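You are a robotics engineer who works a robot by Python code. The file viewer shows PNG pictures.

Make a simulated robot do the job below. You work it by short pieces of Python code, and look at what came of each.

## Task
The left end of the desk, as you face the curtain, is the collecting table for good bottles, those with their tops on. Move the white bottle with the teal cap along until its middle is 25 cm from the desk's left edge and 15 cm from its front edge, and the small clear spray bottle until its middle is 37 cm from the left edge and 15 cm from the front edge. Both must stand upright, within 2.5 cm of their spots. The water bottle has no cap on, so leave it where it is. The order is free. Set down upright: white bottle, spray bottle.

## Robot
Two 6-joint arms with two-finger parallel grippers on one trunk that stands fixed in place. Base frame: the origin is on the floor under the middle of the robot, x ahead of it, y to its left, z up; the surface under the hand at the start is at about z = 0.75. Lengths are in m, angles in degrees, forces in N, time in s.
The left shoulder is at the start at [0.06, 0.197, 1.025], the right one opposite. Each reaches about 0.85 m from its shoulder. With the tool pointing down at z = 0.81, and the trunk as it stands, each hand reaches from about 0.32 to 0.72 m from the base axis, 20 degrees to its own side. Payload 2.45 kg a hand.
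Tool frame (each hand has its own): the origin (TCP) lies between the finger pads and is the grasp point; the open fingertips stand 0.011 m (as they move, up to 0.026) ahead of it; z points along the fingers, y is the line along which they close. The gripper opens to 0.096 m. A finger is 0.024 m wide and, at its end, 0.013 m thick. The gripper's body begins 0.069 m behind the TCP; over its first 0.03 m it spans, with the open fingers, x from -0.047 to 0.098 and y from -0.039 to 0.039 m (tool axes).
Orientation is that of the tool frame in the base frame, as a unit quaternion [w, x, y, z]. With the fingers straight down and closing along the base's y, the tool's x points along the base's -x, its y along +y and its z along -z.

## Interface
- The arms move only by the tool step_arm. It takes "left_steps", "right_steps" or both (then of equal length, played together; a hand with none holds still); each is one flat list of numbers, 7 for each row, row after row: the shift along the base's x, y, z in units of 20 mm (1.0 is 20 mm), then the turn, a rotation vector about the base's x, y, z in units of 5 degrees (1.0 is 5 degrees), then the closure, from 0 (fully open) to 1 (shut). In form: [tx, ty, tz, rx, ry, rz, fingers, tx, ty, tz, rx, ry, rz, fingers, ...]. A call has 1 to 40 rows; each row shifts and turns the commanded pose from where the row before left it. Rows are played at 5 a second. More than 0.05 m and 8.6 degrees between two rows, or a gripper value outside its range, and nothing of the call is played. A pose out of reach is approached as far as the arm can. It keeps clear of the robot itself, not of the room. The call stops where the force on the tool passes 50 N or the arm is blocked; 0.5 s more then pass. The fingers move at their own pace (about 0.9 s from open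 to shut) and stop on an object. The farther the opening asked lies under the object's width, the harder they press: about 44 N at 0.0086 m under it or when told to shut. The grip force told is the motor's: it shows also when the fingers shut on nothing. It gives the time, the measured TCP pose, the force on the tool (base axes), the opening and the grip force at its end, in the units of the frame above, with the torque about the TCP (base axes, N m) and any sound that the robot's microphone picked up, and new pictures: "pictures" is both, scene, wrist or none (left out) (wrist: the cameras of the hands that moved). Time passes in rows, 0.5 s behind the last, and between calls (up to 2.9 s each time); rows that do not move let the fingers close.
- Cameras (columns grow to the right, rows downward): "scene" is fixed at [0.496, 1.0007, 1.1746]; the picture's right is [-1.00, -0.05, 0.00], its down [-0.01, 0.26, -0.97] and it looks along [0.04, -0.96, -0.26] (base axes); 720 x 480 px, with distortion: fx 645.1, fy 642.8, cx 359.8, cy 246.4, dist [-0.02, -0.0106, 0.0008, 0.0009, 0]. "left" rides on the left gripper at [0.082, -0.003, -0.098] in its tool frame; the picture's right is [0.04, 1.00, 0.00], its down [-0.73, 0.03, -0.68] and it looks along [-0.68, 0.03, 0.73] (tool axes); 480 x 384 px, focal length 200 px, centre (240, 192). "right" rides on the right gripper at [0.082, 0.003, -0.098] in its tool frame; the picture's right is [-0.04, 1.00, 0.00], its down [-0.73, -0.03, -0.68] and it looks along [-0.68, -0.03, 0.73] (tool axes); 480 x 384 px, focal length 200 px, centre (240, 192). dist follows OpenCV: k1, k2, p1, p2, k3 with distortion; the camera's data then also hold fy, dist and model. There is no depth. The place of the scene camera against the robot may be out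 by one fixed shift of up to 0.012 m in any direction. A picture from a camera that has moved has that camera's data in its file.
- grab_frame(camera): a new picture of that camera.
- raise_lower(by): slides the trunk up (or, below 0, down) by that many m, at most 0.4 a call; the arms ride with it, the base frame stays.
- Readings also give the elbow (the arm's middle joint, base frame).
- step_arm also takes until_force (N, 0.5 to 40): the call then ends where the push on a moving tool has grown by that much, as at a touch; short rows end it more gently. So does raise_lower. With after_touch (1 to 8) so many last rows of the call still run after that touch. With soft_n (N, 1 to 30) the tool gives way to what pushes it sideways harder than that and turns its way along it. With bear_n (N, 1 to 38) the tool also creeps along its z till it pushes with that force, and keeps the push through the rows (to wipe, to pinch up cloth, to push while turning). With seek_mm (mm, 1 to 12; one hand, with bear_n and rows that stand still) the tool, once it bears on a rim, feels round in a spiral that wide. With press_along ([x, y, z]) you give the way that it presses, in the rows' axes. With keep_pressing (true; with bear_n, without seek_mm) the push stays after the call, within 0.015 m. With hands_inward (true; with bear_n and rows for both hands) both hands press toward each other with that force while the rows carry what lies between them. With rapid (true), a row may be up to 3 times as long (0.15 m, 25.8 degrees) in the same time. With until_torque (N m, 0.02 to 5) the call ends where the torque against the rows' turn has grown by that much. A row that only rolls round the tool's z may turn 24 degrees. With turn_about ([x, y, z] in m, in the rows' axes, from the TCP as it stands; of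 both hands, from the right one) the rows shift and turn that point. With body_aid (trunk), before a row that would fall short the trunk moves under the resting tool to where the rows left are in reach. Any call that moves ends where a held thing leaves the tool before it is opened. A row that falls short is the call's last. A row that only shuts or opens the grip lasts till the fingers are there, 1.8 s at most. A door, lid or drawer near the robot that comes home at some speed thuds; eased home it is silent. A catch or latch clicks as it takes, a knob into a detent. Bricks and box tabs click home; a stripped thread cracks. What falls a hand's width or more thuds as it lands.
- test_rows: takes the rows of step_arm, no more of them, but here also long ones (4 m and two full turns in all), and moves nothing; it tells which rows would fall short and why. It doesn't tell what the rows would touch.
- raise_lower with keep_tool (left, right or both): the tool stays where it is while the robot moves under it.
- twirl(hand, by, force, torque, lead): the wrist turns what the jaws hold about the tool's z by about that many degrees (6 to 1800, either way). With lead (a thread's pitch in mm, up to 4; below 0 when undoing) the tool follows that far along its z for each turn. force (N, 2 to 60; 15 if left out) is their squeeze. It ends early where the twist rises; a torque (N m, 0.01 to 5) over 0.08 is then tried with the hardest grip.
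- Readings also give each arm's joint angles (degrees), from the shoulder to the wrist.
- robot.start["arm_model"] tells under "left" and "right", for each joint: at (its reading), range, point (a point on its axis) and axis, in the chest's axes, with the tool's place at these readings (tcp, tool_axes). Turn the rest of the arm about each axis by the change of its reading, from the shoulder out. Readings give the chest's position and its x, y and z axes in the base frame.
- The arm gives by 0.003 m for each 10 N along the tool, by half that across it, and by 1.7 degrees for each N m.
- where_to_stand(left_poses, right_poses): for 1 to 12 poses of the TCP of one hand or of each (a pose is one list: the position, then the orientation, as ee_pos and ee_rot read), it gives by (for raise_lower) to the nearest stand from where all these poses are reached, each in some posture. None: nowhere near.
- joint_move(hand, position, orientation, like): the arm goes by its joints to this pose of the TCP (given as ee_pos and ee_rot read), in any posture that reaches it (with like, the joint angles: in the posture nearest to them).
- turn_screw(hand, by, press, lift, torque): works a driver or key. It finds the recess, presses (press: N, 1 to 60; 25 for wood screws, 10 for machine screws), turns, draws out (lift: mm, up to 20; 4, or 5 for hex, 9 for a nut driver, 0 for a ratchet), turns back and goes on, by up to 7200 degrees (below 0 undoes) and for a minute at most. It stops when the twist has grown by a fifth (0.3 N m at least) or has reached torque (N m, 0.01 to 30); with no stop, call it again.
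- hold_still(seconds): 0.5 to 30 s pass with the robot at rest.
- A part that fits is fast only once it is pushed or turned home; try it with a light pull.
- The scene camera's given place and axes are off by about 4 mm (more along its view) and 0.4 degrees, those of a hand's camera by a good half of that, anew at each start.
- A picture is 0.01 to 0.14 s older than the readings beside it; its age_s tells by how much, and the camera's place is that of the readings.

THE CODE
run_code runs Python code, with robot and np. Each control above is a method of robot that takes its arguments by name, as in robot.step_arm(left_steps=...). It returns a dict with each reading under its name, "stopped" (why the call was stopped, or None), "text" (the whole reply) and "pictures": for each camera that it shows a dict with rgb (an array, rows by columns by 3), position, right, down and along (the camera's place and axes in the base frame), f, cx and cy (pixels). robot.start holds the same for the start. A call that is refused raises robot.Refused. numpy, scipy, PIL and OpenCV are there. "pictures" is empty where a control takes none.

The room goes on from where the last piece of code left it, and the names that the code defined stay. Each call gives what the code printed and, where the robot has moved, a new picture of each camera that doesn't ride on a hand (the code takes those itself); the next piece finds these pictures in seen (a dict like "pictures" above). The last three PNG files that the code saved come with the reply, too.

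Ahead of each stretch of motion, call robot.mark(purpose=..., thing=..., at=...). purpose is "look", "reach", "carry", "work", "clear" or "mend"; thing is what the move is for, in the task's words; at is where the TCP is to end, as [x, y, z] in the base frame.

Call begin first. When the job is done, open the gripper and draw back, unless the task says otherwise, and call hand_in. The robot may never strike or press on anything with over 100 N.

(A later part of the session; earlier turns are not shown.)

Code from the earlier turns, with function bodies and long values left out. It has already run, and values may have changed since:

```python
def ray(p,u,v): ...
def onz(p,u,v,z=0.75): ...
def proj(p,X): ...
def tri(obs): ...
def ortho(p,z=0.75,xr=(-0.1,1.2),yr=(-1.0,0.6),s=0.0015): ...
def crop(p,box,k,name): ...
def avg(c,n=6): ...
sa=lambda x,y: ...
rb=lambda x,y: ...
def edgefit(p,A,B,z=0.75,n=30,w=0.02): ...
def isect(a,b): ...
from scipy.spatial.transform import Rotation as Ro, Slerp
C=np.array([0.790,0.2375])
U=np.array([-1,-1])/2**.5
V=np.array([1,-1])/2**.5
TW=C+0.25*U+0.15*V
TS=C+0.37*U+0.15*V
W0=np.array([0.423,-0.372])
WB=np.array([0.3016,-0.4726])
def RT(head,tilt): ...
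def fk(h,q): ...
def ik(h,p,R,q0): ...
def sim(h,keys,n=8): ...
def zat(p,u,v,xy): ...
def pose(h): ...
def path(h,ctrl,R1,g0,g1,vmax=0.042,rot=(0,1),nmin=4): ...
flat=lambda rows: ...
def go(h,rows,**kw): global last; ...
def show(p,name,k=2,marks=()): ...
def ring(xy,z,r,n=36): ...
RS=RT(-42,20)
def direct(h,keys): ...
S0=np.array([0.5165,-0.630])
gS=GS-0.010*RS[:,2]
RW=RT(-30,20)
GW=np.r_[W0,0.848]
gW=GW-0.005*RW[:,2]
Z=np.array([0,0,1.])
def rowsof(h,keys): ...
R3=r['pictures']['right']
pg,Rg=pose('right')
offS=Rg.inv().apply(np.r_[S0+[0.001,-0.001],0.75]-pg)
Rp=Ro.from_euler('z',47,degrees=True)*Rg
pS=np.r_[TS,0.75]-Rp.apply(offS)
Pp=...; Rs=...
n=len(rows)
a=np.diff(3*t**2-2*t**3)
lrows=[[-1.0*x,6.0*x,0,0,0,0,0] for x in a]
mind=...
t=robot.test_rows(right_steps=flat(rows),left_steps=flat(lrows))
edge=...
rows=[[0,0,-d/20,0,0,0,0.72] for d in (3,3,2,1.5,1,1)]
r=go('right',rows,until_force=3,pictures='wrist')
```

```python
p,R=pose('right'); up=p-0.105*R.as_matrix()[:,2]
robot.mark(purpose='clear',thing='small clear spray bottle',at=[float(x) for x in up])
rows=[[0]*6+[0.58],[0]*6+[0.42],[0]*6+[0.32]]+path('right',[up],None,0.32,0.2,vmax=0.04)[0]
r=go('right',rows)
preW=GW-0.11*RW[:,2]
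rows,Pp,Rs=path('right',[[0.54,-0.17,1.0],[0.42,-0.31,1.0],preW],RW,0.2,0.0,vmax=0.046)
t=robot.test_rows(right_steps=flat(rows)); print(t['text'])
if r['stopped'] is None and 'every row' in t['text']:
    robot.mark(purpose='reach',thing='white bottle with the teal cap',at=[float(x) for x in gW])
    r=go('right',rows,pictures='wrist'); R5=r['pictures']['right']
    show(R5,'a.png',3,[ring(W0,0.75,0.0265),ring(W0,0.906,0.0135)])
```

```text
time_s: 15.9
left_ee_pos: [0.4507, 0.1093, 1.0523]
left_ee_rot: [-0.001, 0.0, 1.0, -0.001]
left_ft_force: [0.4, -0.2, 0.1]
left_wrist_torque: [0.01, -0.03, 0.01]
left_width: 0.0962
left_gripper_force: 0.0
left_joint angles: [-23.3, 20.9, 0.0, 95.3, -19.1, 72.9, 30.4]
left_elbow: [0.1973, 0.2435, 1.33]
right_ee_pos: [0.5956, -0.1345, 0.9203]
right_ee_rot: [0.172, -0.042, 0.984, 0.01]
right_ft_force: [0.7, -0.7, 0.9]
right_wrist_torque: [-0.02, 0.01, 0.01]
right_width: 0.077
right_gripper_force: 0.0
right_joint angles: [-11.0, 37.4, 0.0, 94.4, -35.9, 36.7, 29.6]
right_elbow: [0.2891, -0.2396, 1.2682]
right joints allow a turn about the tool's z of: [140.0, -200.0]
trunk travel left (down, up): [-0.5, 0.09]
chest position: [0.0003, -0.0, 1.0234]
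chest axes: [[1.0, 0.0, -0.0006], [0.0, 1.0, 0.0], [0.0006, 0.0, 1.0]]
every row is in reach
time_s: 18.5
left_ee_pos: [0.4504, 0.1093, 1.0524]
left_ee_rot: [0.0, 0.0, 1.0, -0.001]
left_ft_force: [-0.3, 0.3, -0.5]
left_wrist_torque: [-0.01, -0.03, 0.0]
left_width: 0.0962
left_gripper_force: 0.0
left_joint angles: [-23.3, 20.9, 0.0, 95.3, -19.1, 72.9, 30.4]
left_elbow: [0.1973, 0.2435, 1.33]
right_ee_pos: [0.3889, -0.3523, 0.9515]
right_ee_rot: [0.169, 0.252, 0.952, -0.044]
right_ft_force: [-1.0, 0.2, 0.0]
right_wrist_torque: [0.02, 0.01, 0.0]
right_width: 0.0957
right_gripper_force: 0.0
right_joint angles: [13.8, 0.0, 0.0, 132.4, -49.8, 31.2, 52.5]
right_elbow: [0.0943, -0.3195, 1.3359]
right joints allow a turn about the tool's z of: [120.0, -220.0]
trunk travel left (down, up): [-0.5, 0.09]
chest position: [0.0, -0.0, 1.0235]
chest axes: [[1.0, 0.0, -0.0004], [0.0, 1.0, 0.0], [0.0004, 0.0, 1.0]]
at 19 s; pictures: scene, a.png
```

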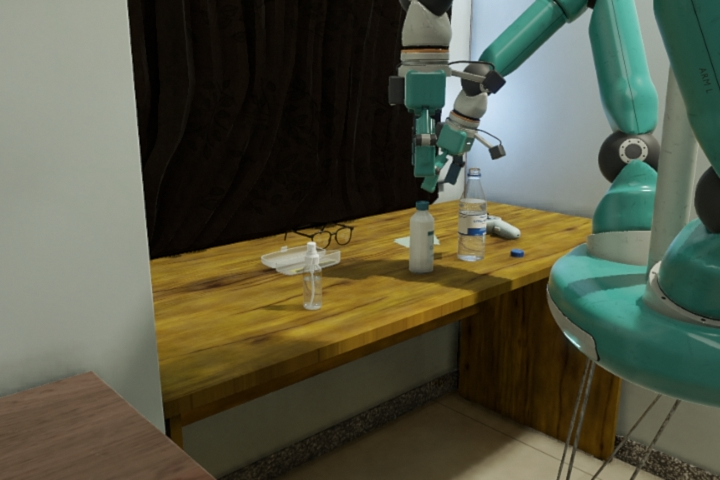

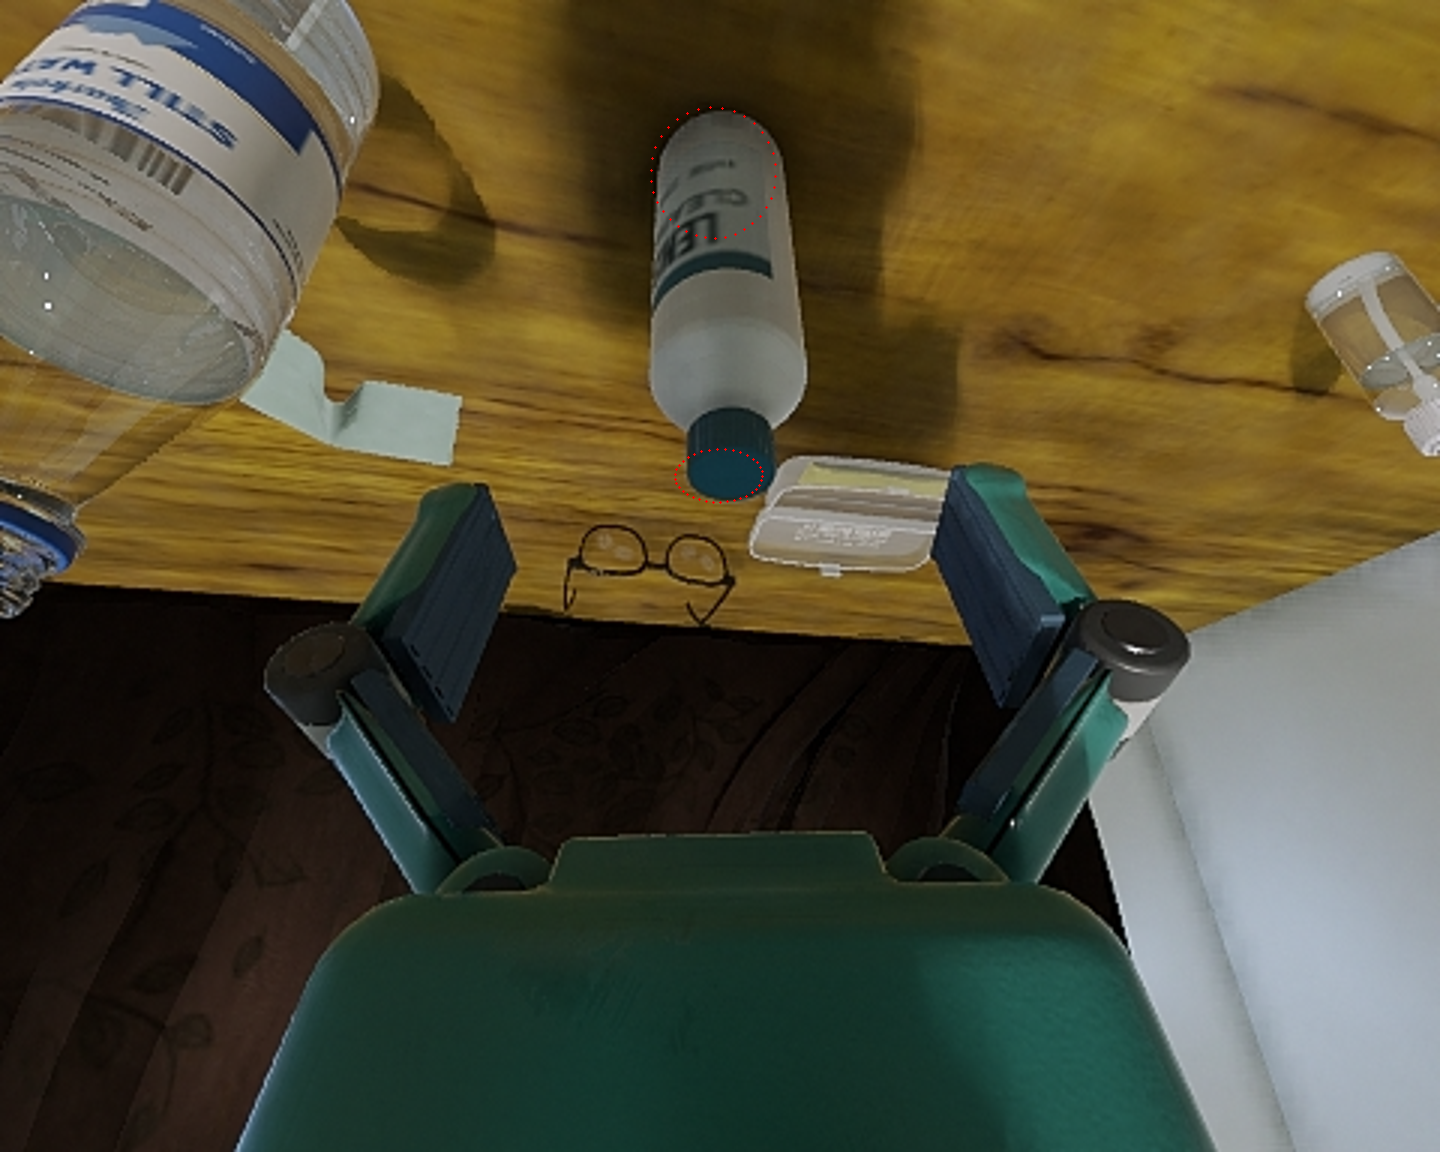

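```python
X,e=tri([(R5,729/3,474/3),sa(581,336),rb(932,472)]); print(X,e, onz(R5,729/3,474/3,0.906))
W0=(X[:2]+onz(R5,729/3,474/3,0.906)[:2])/2; GW=np.r_[W0,0.848]; gW=GW-0.005*RW[:,2]; print(W0)
robot.mark(purpose='reach',thing='white bottle with the teal cap',at=[float(x) for x in gW])
rows,Pp,Rs=path('right',[gW],RW,0,0.12,vmax=0.028)
rows+=[[0]*6+[0.35],[0]*6+[0.54],[0]*6+[0.54]]
r=go('right',rows,pictures='wrist'); R6=r['pictures']['right']
show(R6,'a.png',2,[ring(W0,0.75,0.0265),ring(W0,0.906,0.0135)])
```

```text
[ 0.4234 -0.37    0.9056] [np.float64(0.0012001678889116574), np.float64(0.0007363289362906809), np.float64(0.0011822463751824403)] [ 0.423  -0.3684  0.906 ]
[ 0.4232 -0.3692]
time_s: 21.6
left_ee_pos: [0.4506, 0.1094, 1.0523]
left_ee_rot: [0.0, 0.0, 1.0, -0.001]
left_ft_force: [0.0, 0.6, -0.6]
left_mean force: [0.16, -0.05, 0.07]
left_wrist_torque: [-0.01, 0.04, 0.02]
left_width: 0.0962
left_gripper_force: 0.0
left_joint angles: [-23.3, 20.9, 0.0, 95.3, -19.2, 72.9, 30.4]
left_elbow: [0.1973, 0.2435, 1.33]
right_ee_pos: [0.4214, -0.3685, 0.8525]
right_ee_rot: [0.168, 0.256, 0.951, -0.045]
right_ft_force: [1.0, 0.4, 0.6]
right_mean force: [0.13, 0.08, -0.15]
right_wrist_torque: [0.01, -0.02, -0.01]
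right_width: 0.0514
right_gripper_force: 30.8
right_joint angles: [20.9, 18.4, 0.0, 130.3, -82.7, 20.4, 83.1]
right_elbow: [0.1937, -0.3473, 1.2961]
right joints allow a turn about the tool's z of: [90.0, -250.0]
trunk travel left (down, up): [-0.5, 0.09]
chest position: [0.0002, -0.0, 1.0235]
chest axes: [[1.0, 0.0, -0.0005], [0.0, 1.0, 0.0], [0.0005, 0.0, 1.0]]
at 22 s; pictures: scene, a.png
```

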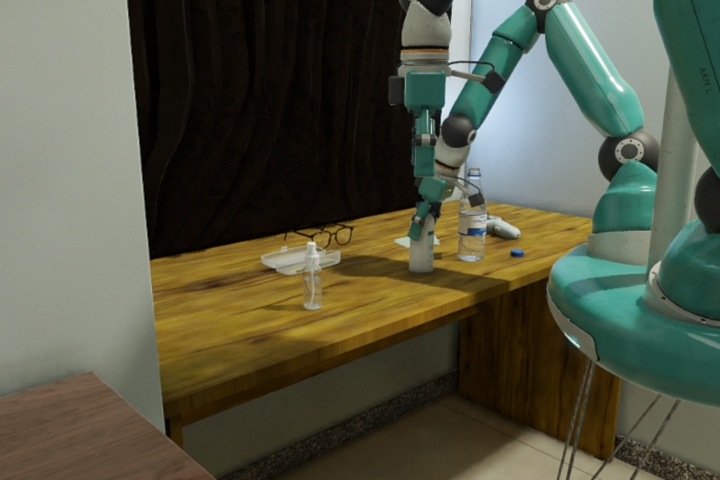

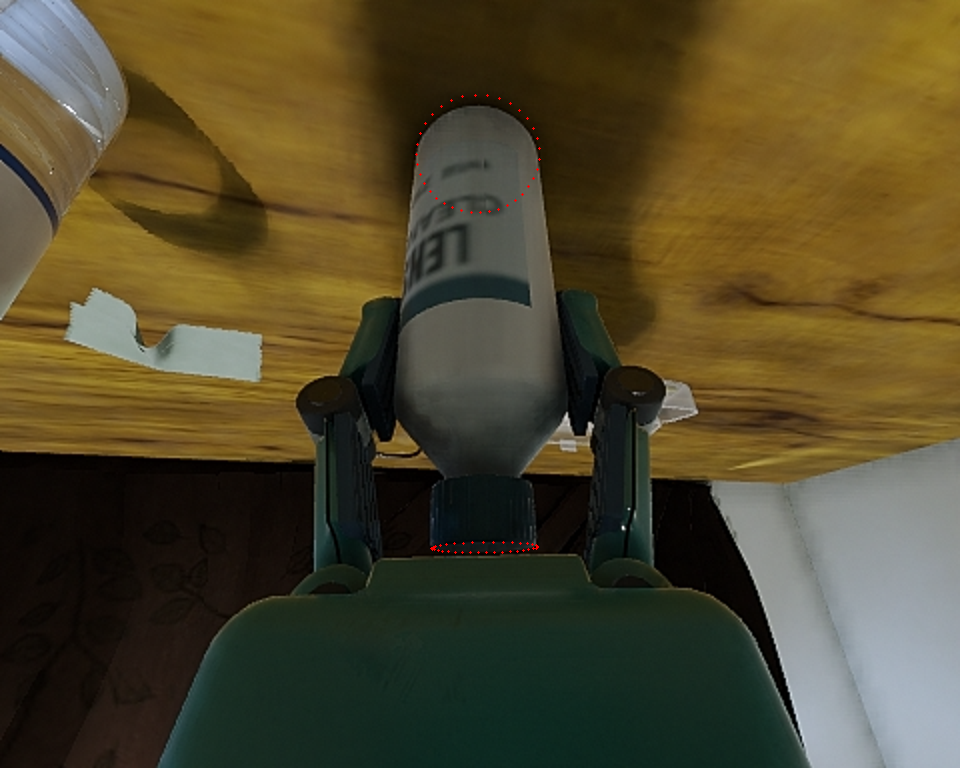

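```python
pg,Rg=pose('right'); offW=Rg.inv().apply(np.r_[W0+[0.001,-0.0005],0.75]-pg)
Rp=Ro.from_euler('z',32,degrees=True)*Rg; pW=np.r_[TW,0.75]-Rp.apply(offW); print(pW)
rows,Pp,Rs=path('right',[pg+0.085*Z,[0.58,-0.33,0.95],[0.74,-0.23,0.945],pW+[0.002,-0.005,0.08],pW+0.010*Z],Rp.as_matrix(),0.54,0.54,vmax=0.042,rot=(0.1,0.85))
def dcyl(X,c,r,z0,z1):
    return np.hypot(max(0,np.linalg.norm(X[:2]-c)-r),max(0,X[2]-z1,z0-X[2]))
for p,R in zip(Pp,Rs):
    c=p+R.apply([0.096,0,-0.11]); b=p+R.apply(offW); k=p+R.apply([0,-0.05,0.0])
    print(p.round(3),'cam-spray %.3f  bottle-spray %.3f finger-spray %.3f bottom z %.3f'%(dcyl(c,TS,0.015,0.75,0.878)-0.025,np.linalg.norm(b[:2]-TS)-0.044,dcyl(k,TS,0.017,0.75,0.878)-0.012,b[2]))
print(robot.test_rows(right_steps=flat(rows))['text'])
```

```text
[ 0.7163 -0.0458  0.8525]
[ 0.421 -0.368  0.852] cam-spray 0.330  bottle-spray 0.275 finger-spray 0.340 bottom z 0.750
[ 0.421 -0.368  0.856] cam-spray 0.331  bottle-spray 0.275 finger-spray 0.340 bottom z 0.754
[ 0.422 -0.368  0.866] cam-spray 0.332  bottle-spray 0.274 finger-spray 0.339 bottom z 0.764
[ 0.425 -0.368  0.882] cam-spray 0.332  bottle-spray 0.271 finger-spray 0.337 bottom z 0.780
[ 0.434 -0.365  0.901] cam-spray 0.328  bottle-spray 0.264 finger-spray 0.330 bottom z 0.799
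[ 0.452 -0.361  0.92 ] cam-spray 0.319  bottle-spray 0.249 finger-spray 0.317 bottom z 0.818
[ 0.477 -0.353  0.934] cam-spray 0.303  bottle-spray 0.228 finger-spray 0.298 bottom z 0.831
[ 0.508 -0.344  0.941] cam-spray 0.282  bottle-spray 0.203 finger-spray 0.276 bottom z 0.839
[ 0.542 -0.332  0.945] cam-spray 0.257  bottle-spray 0.177 finger-spray 0.252 bottom z 0.842
[ 0.578 -0.318  0.946] cam-spray 0.231  bottle-spray 0.152 finger-spray 0.227 bottom z 0.844
[ 0.614 -0.302  0.947] cam-spray 0.205  bottle-spray 0.129 finger-spray 0.205 bottom z 0.845
[ 0.648 -0.281  0.947] cam-spray 0.180  bottle-spray 0.108 finger-spray 0.183 bottom z 0.844
[ 0.677 -0.254  0.946] cam-spray 0.155  bottle-spray 0.088 finger-spray 0.161 bottom z 0.843
[ 0.7   -0.221  0.944] cam-spray 0.134  bottle-spray 0.070 finger-spray 0.139 bottom z 0.841
[ 0.713 -0.186  0.942] cam-spray 0.119  bottle-spray 0.054 finger-spray 0.117 bottom z 0.839
[ 0.719 -0.15   0.938] cam-spray 0.109  bottle-spray 0.046 finger-spray 0.097 bottom z 0.836
[ 0.721 -0.118  0.932] cam-spray 0.102  bottle-spray 0.046 finger-spray 0.082 bottom z 0.829
[ 0.72  -0.089  0.922] cam-spray 0.096  bottle-spray 0.054 finger-spray 0.072 bottom z 0.819
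[ 0.719 -0.067  0.908] cam-spray 0.091  bottle-spray 0.064 finger-spray 0.064 bottom z 0.805
[ 0.718 -0.054  0.891] cam-spray 0.084  bottle-spray 0.071 finger-spray 0.061 bottom z 0.788
[ 0.717 -0.048  0.876] cam-spray 0.077  bottle-spray 0.075 finger-spray 0.061 bottom z 0.774
[ 0.716 -0.046  0.866] cam-spray 0.072  bottle-spray 0.076 finger-spray 0.061 bottom z 0.764
[ 0.716 -0.046  0.862] cam-spray 0.070  bottle-spray 0.076 finger-spray 0.061 bottom z 0.760
every row is in reach
at 22 s; pictures: scene
```

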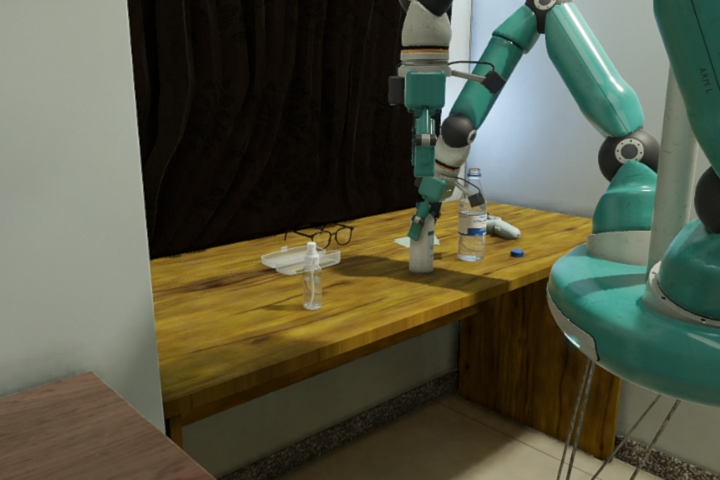

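```python
robot.mark(purpose='carry',thing='white bottle with the teal cap',at=[float(x) for x in pW])
r=go('right',rows,pictures='wrist'); show(r['pictures']['right'],'a.png',2,[ring(TW,0.75,0.026),edge])
```

```text
time_s: 26.4
left_ee_pos: [0.451, 0.1094, 1.0522]
left_ee_rot: [-0.001, 0.0, 1.0, -0.001]
left_ft_force: [0.0, -0.4, -0.9]
left_wrist_torque: [0.02, -0.02, -0.01]
left_width: 0.0962
left_gripper_force: 0.1
left_joint angles: [-23.3, 20.9, 0.0, 95.3, -19.2, 72.9, 30.4]
left_elbow: [0.1973, 0.2435, 1.33]
right_ee_pos: [0.7189, -0.0474, 0.8621]
right_ee_rot: [0.175, -0.017, 0.984, 0.002]
right_ft_force: [1.0, 0.8, -2.3]
right_wrist_torque: [-0.01, 0.02, -0.03]
right_width: 0.0514
right_gripper_force: 30.2
right_joint angles: [-15.0, 70.3, 0.0, 44.3, -29.3, 53.4, 24.6]
right_elbow: [0.3756, -0.1442, 1.1279]
right joints allow a turn about the tool's z of: [140.0, -190.0]
trunk travel left (down, up): [-0.5, 0.09]
chest position: [0.0006, -0.0, 1.0235]
chest axes: [[1.0, 0.0, -0.001], [0.0, 1.0, 0.0], [0.001, 0.0, 1.0]]
at 26 s; pictures: scene, a.png
```

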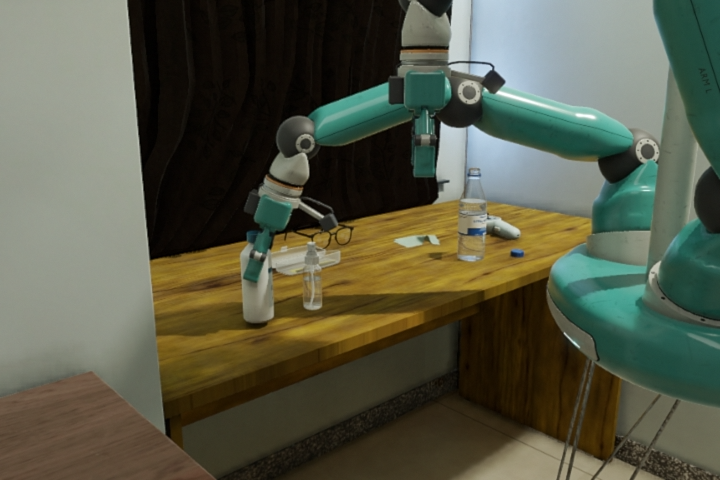

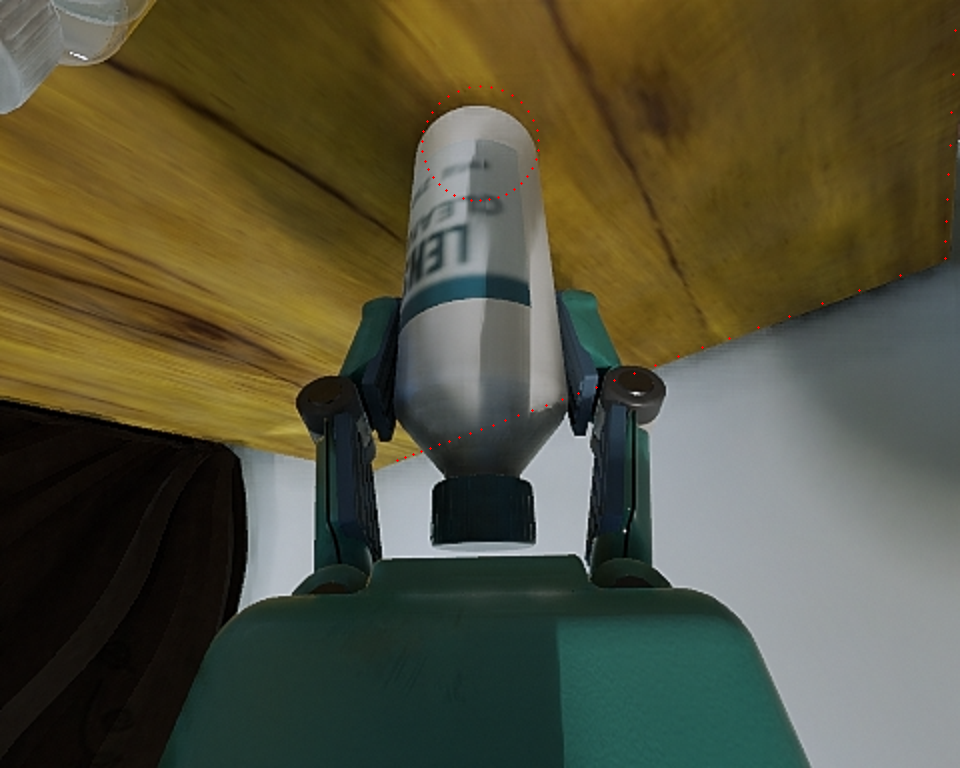

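```python
p,R=pose('right'); d=(pW-p)/0.02
rows=[[d[0]*w,d[1]*w,-z/20,0,0,0,0.54] for z,w in ((3,.5),(3,.5),(2,0),(1.5,0),(1.2,0),(1,0),(1,0))]
r=go('right',rows,until_force=4,pictures='wrist'); show(r['pictures']['right'],'a.png',2,[ring(TW,0.75,0.026),edge])
```

```text
time_s: 28.5
left_ee_pos: [0.4509, 0.1094, 1.0521]
left_ee_rot: [-0.001, 0.0, 1.0, -0.001]
left_ft_force: [0.5, 0.6, 0.1]
left_wrist_torque: [-0.01, -0.05, -0.01]
left_width: 0.0962
left_gripper_force: 0.0
left_joint angles: [-23.3, 20.9, 0.0, 95.3, -19.2, 72.9, 30.4]
left_elbow: [0.1973, 0.2435, 1.33]
right_ee_pos: [0.7146, -0.0465, 0.8515]
right_ee_rot: [0.175, -0.017, 0.984, 0.002]
right_ft_force: [0.6, 0.7, -1.2]
right_wrist_torque: [0.03, -0.02, -0.03]
right_width: 0.0514
right_gripper_force: 30.5
right_joint angles: [-14.9, 70.3, 0.0, 46.3, -30.0, 51.6, 25.8]
right_elbow: [0.3779, -0.1476, 1.1296]
right joints allow a turn about the tool's z of: [140.0, -190.0]
trunk travel left (down, up): [-0.5, 0.09]
chest position: [0.0004, -0.0, 1.0234]
chest axes: [[1.0, 0.0, -0.0008], [0.0, 1.0, 0.0], [0.0008, 0.0, 1.0]]
stopped in row 7 (right hand): the force on the tool changed by as much as was asked; the commanded pose now lies on the row's line, as far along as the tool got
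at 29 s; pictures: scene, a.png
```

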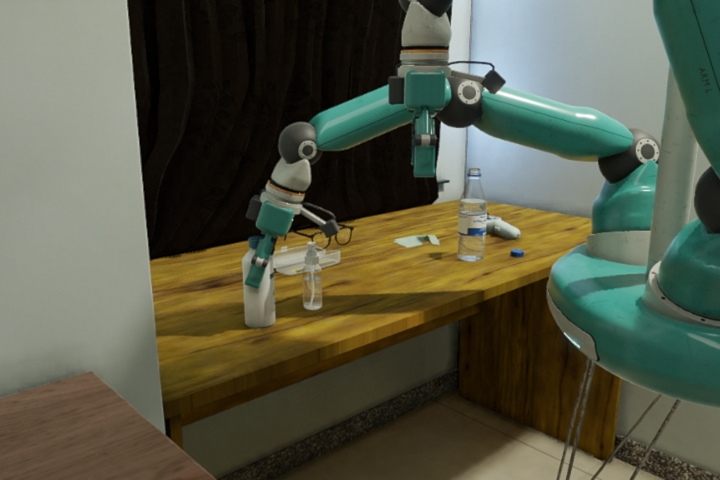

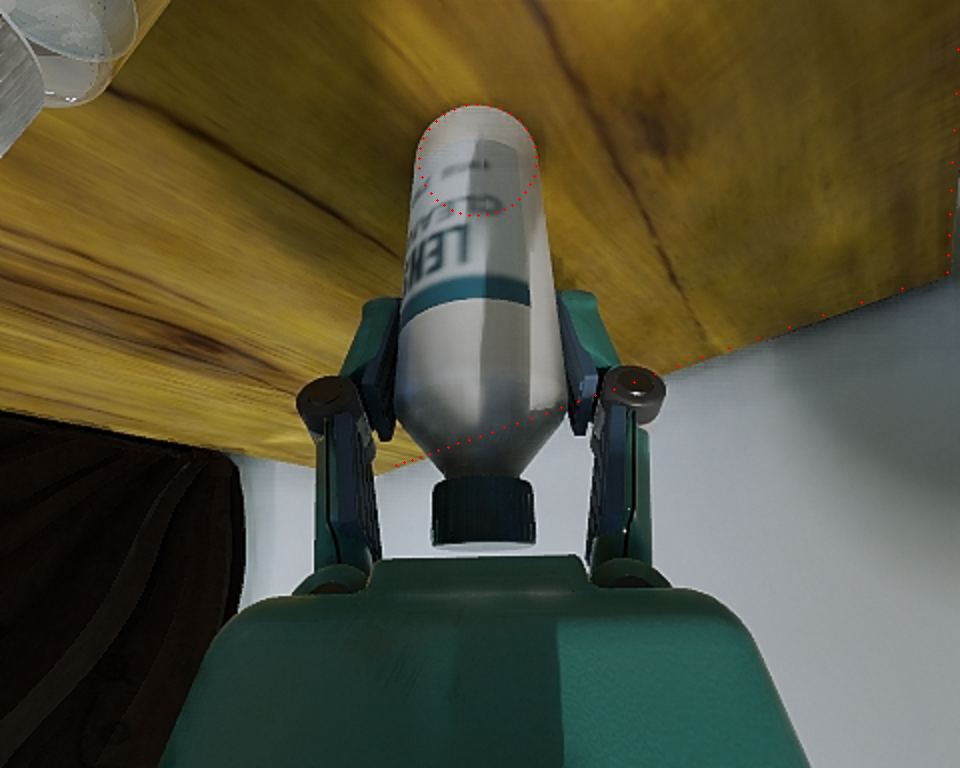

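```python
p,R=pose('right'); zt=R.as_matrix()[:,2]; end=np.array([0.63,-0.06,1.01])
rows=[[0]*6+[0.42],[0]*6+[0.27],[0]*6+[0.17]]+path('right',[p-0.12*zt,end],None,0.17,0.0,vmax=0.04)[0]
t=robot.test_rows(right_steps=flat(rows)); print(t['text'])
if 'every row' in t['text']:
    robot.mark(purpose='clear',thing='white bottle with the teal cap',at=[float(x) for x in end])
    r=go('right',rows)
    F={c:avg(c,3) for c in ('scene','left','right')}
    M=[ring(TW,0.75,0.026),ring(TW,0.906,0.0135,18),ring(TS,0.75,0.0172),ring(TS,0.877,0.008,12),edge]
    for c,n in zip(F,'abc'): show(F[c],n+'.png',2,M)
```

```text
every row is in reach
time_s: 31.9
left_ee_pos: [0.4507, 0.1094, 1.0523]
left_ee_rot: [-0.001, 0.0, 1.0, -0.001]
left_ft_force: [-0.1, -0.1, 0.3]
left_wrist_torque: [0.01, 0.0, 0.0]
left_width: 0.0962
left_gripper_force: 0.0
left_joint angles: [-23.3, 20.9, 0.0, 95.3, -19.1, 72.9, 30.4]
left_elbow: [0.1973, 0.2435, 1.33]
right_ee_pos: [0.6301, -0.0577, 1.0101]
right_ee_rot: [0.176, -0.018, 0.984, 0.003]
right_ft_force: [-0.3, -0.3, -0.6]
right_wrist_torque: [-0.01, -0.03, 0.01]
right_width: 0.0961
right_gripper_force: 0.0
right_joint angles: [-21.7, 43.3, 0.0, 70.5, -29.9, 56.9, 30.6]
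right_elbow: [0.3005, -0.1827, 1.2651]
right joints allow a turn about the tool's z of: [140.0, -200.0]
trunk travel left (down, up): [-0.5, 0.09]
chest position: [0.0002, 0.0001, 1.0235]
chest axes: [[1.0, 0.0, -0.0006], [0.0, 1.0, -0.0001], [0.0006, 0.0001, 1.0]]
at 32 s; pictures: scene, a.png, b.png, c.png
```

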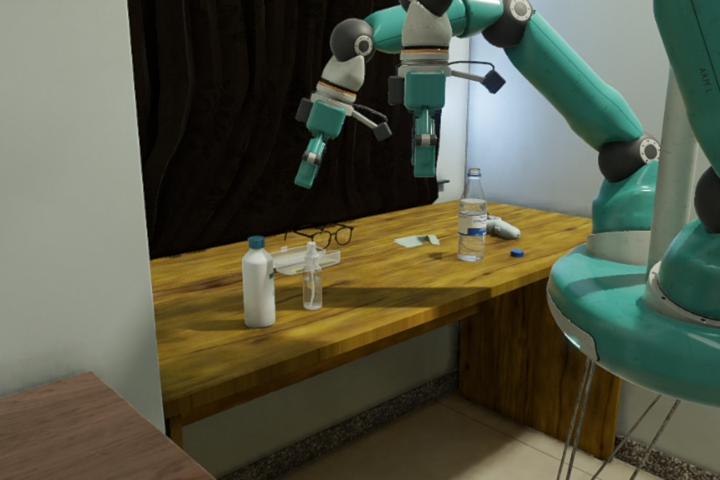

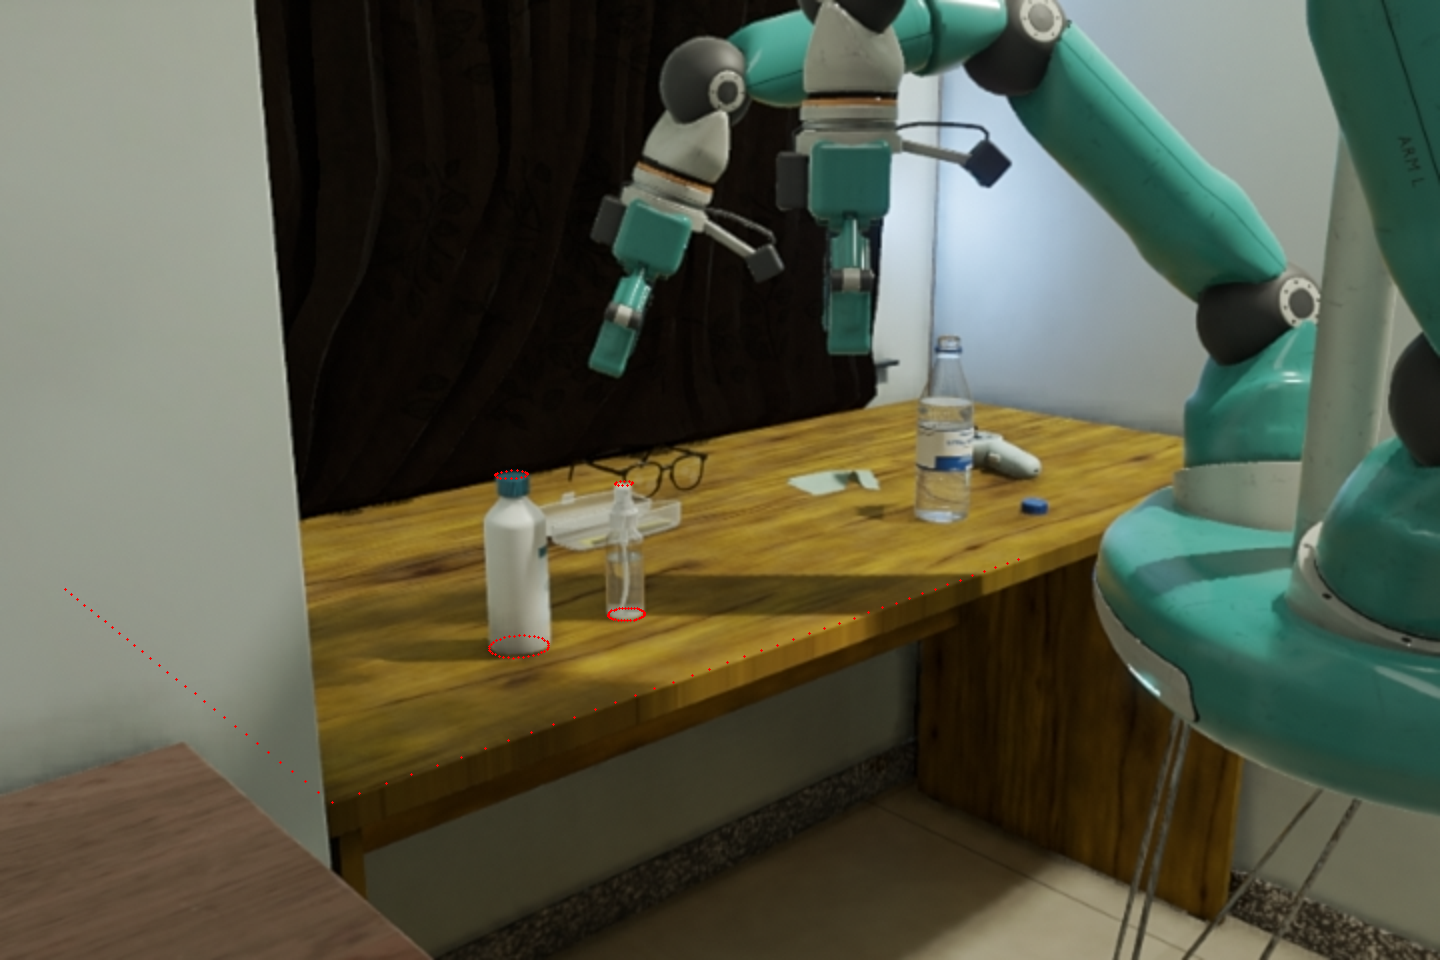

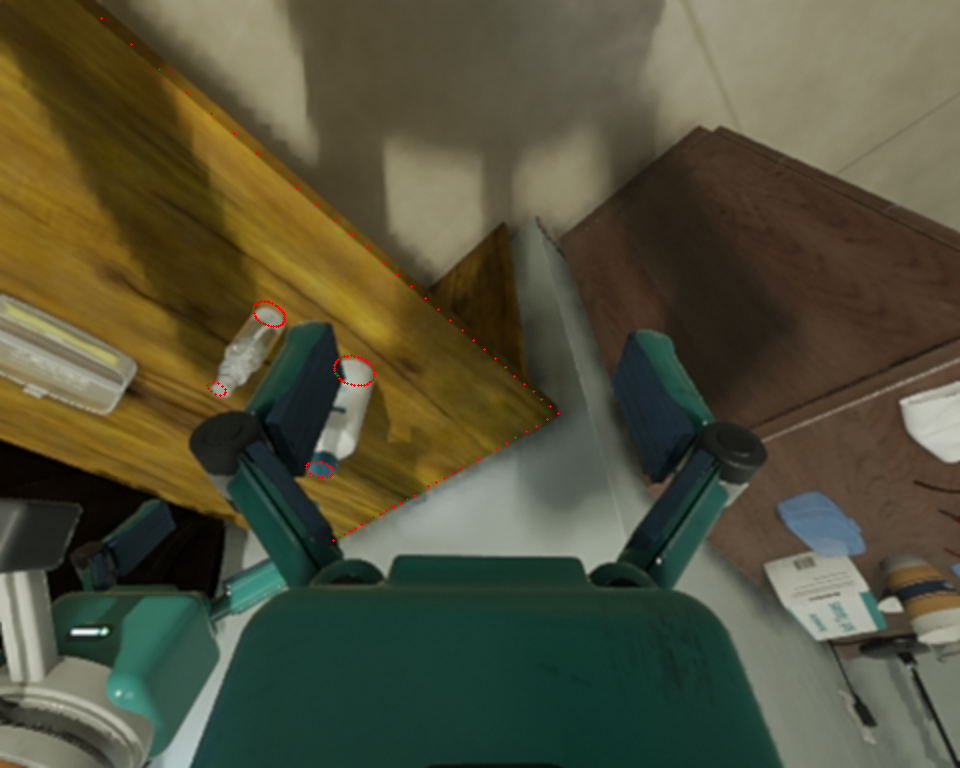

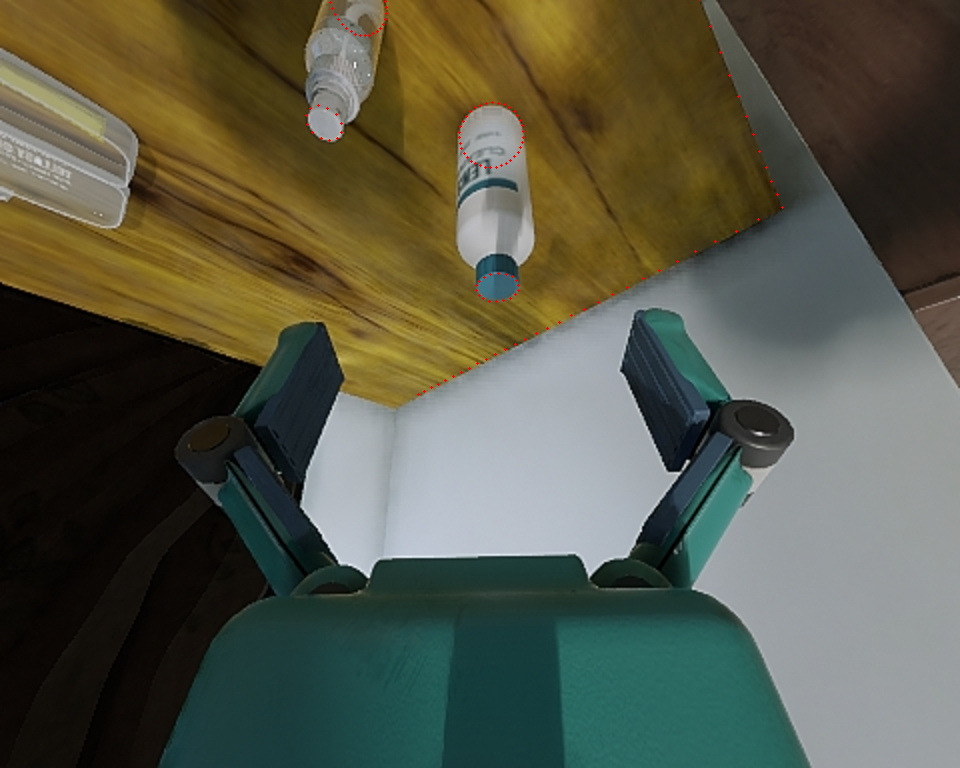

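```python
for n,obs in dict(white=[(F['scene'],512.5/2,475/2),(F['right'],497/2,287/2),(F['left'],321/2,470/2)],spray=[(F['scene'],623/2,484/2),(F['right'],325/2,123/2),(F['left'],218/2,389/2)]).items():
    X,e=tri(obs); print(n,X,'from left %.3f, from front %.3f'%((X[:2]-C)@U,(X[:2]-C)@V),np.round(e,4))
```

```text
white [ 0.7188 -0.0451  0.9058] from left 0.250, from front 0.149 [0.0003 0.0008 0.0009]
spray [ 0.6349 -0.1298  0.8765] from left 0.369, from front 0.150 [0.0004 0.0006 0.0003]
at 32 s; pictures: none, as the robot has not moved
```

Request:
hand_in()

```text
Handed in.
```

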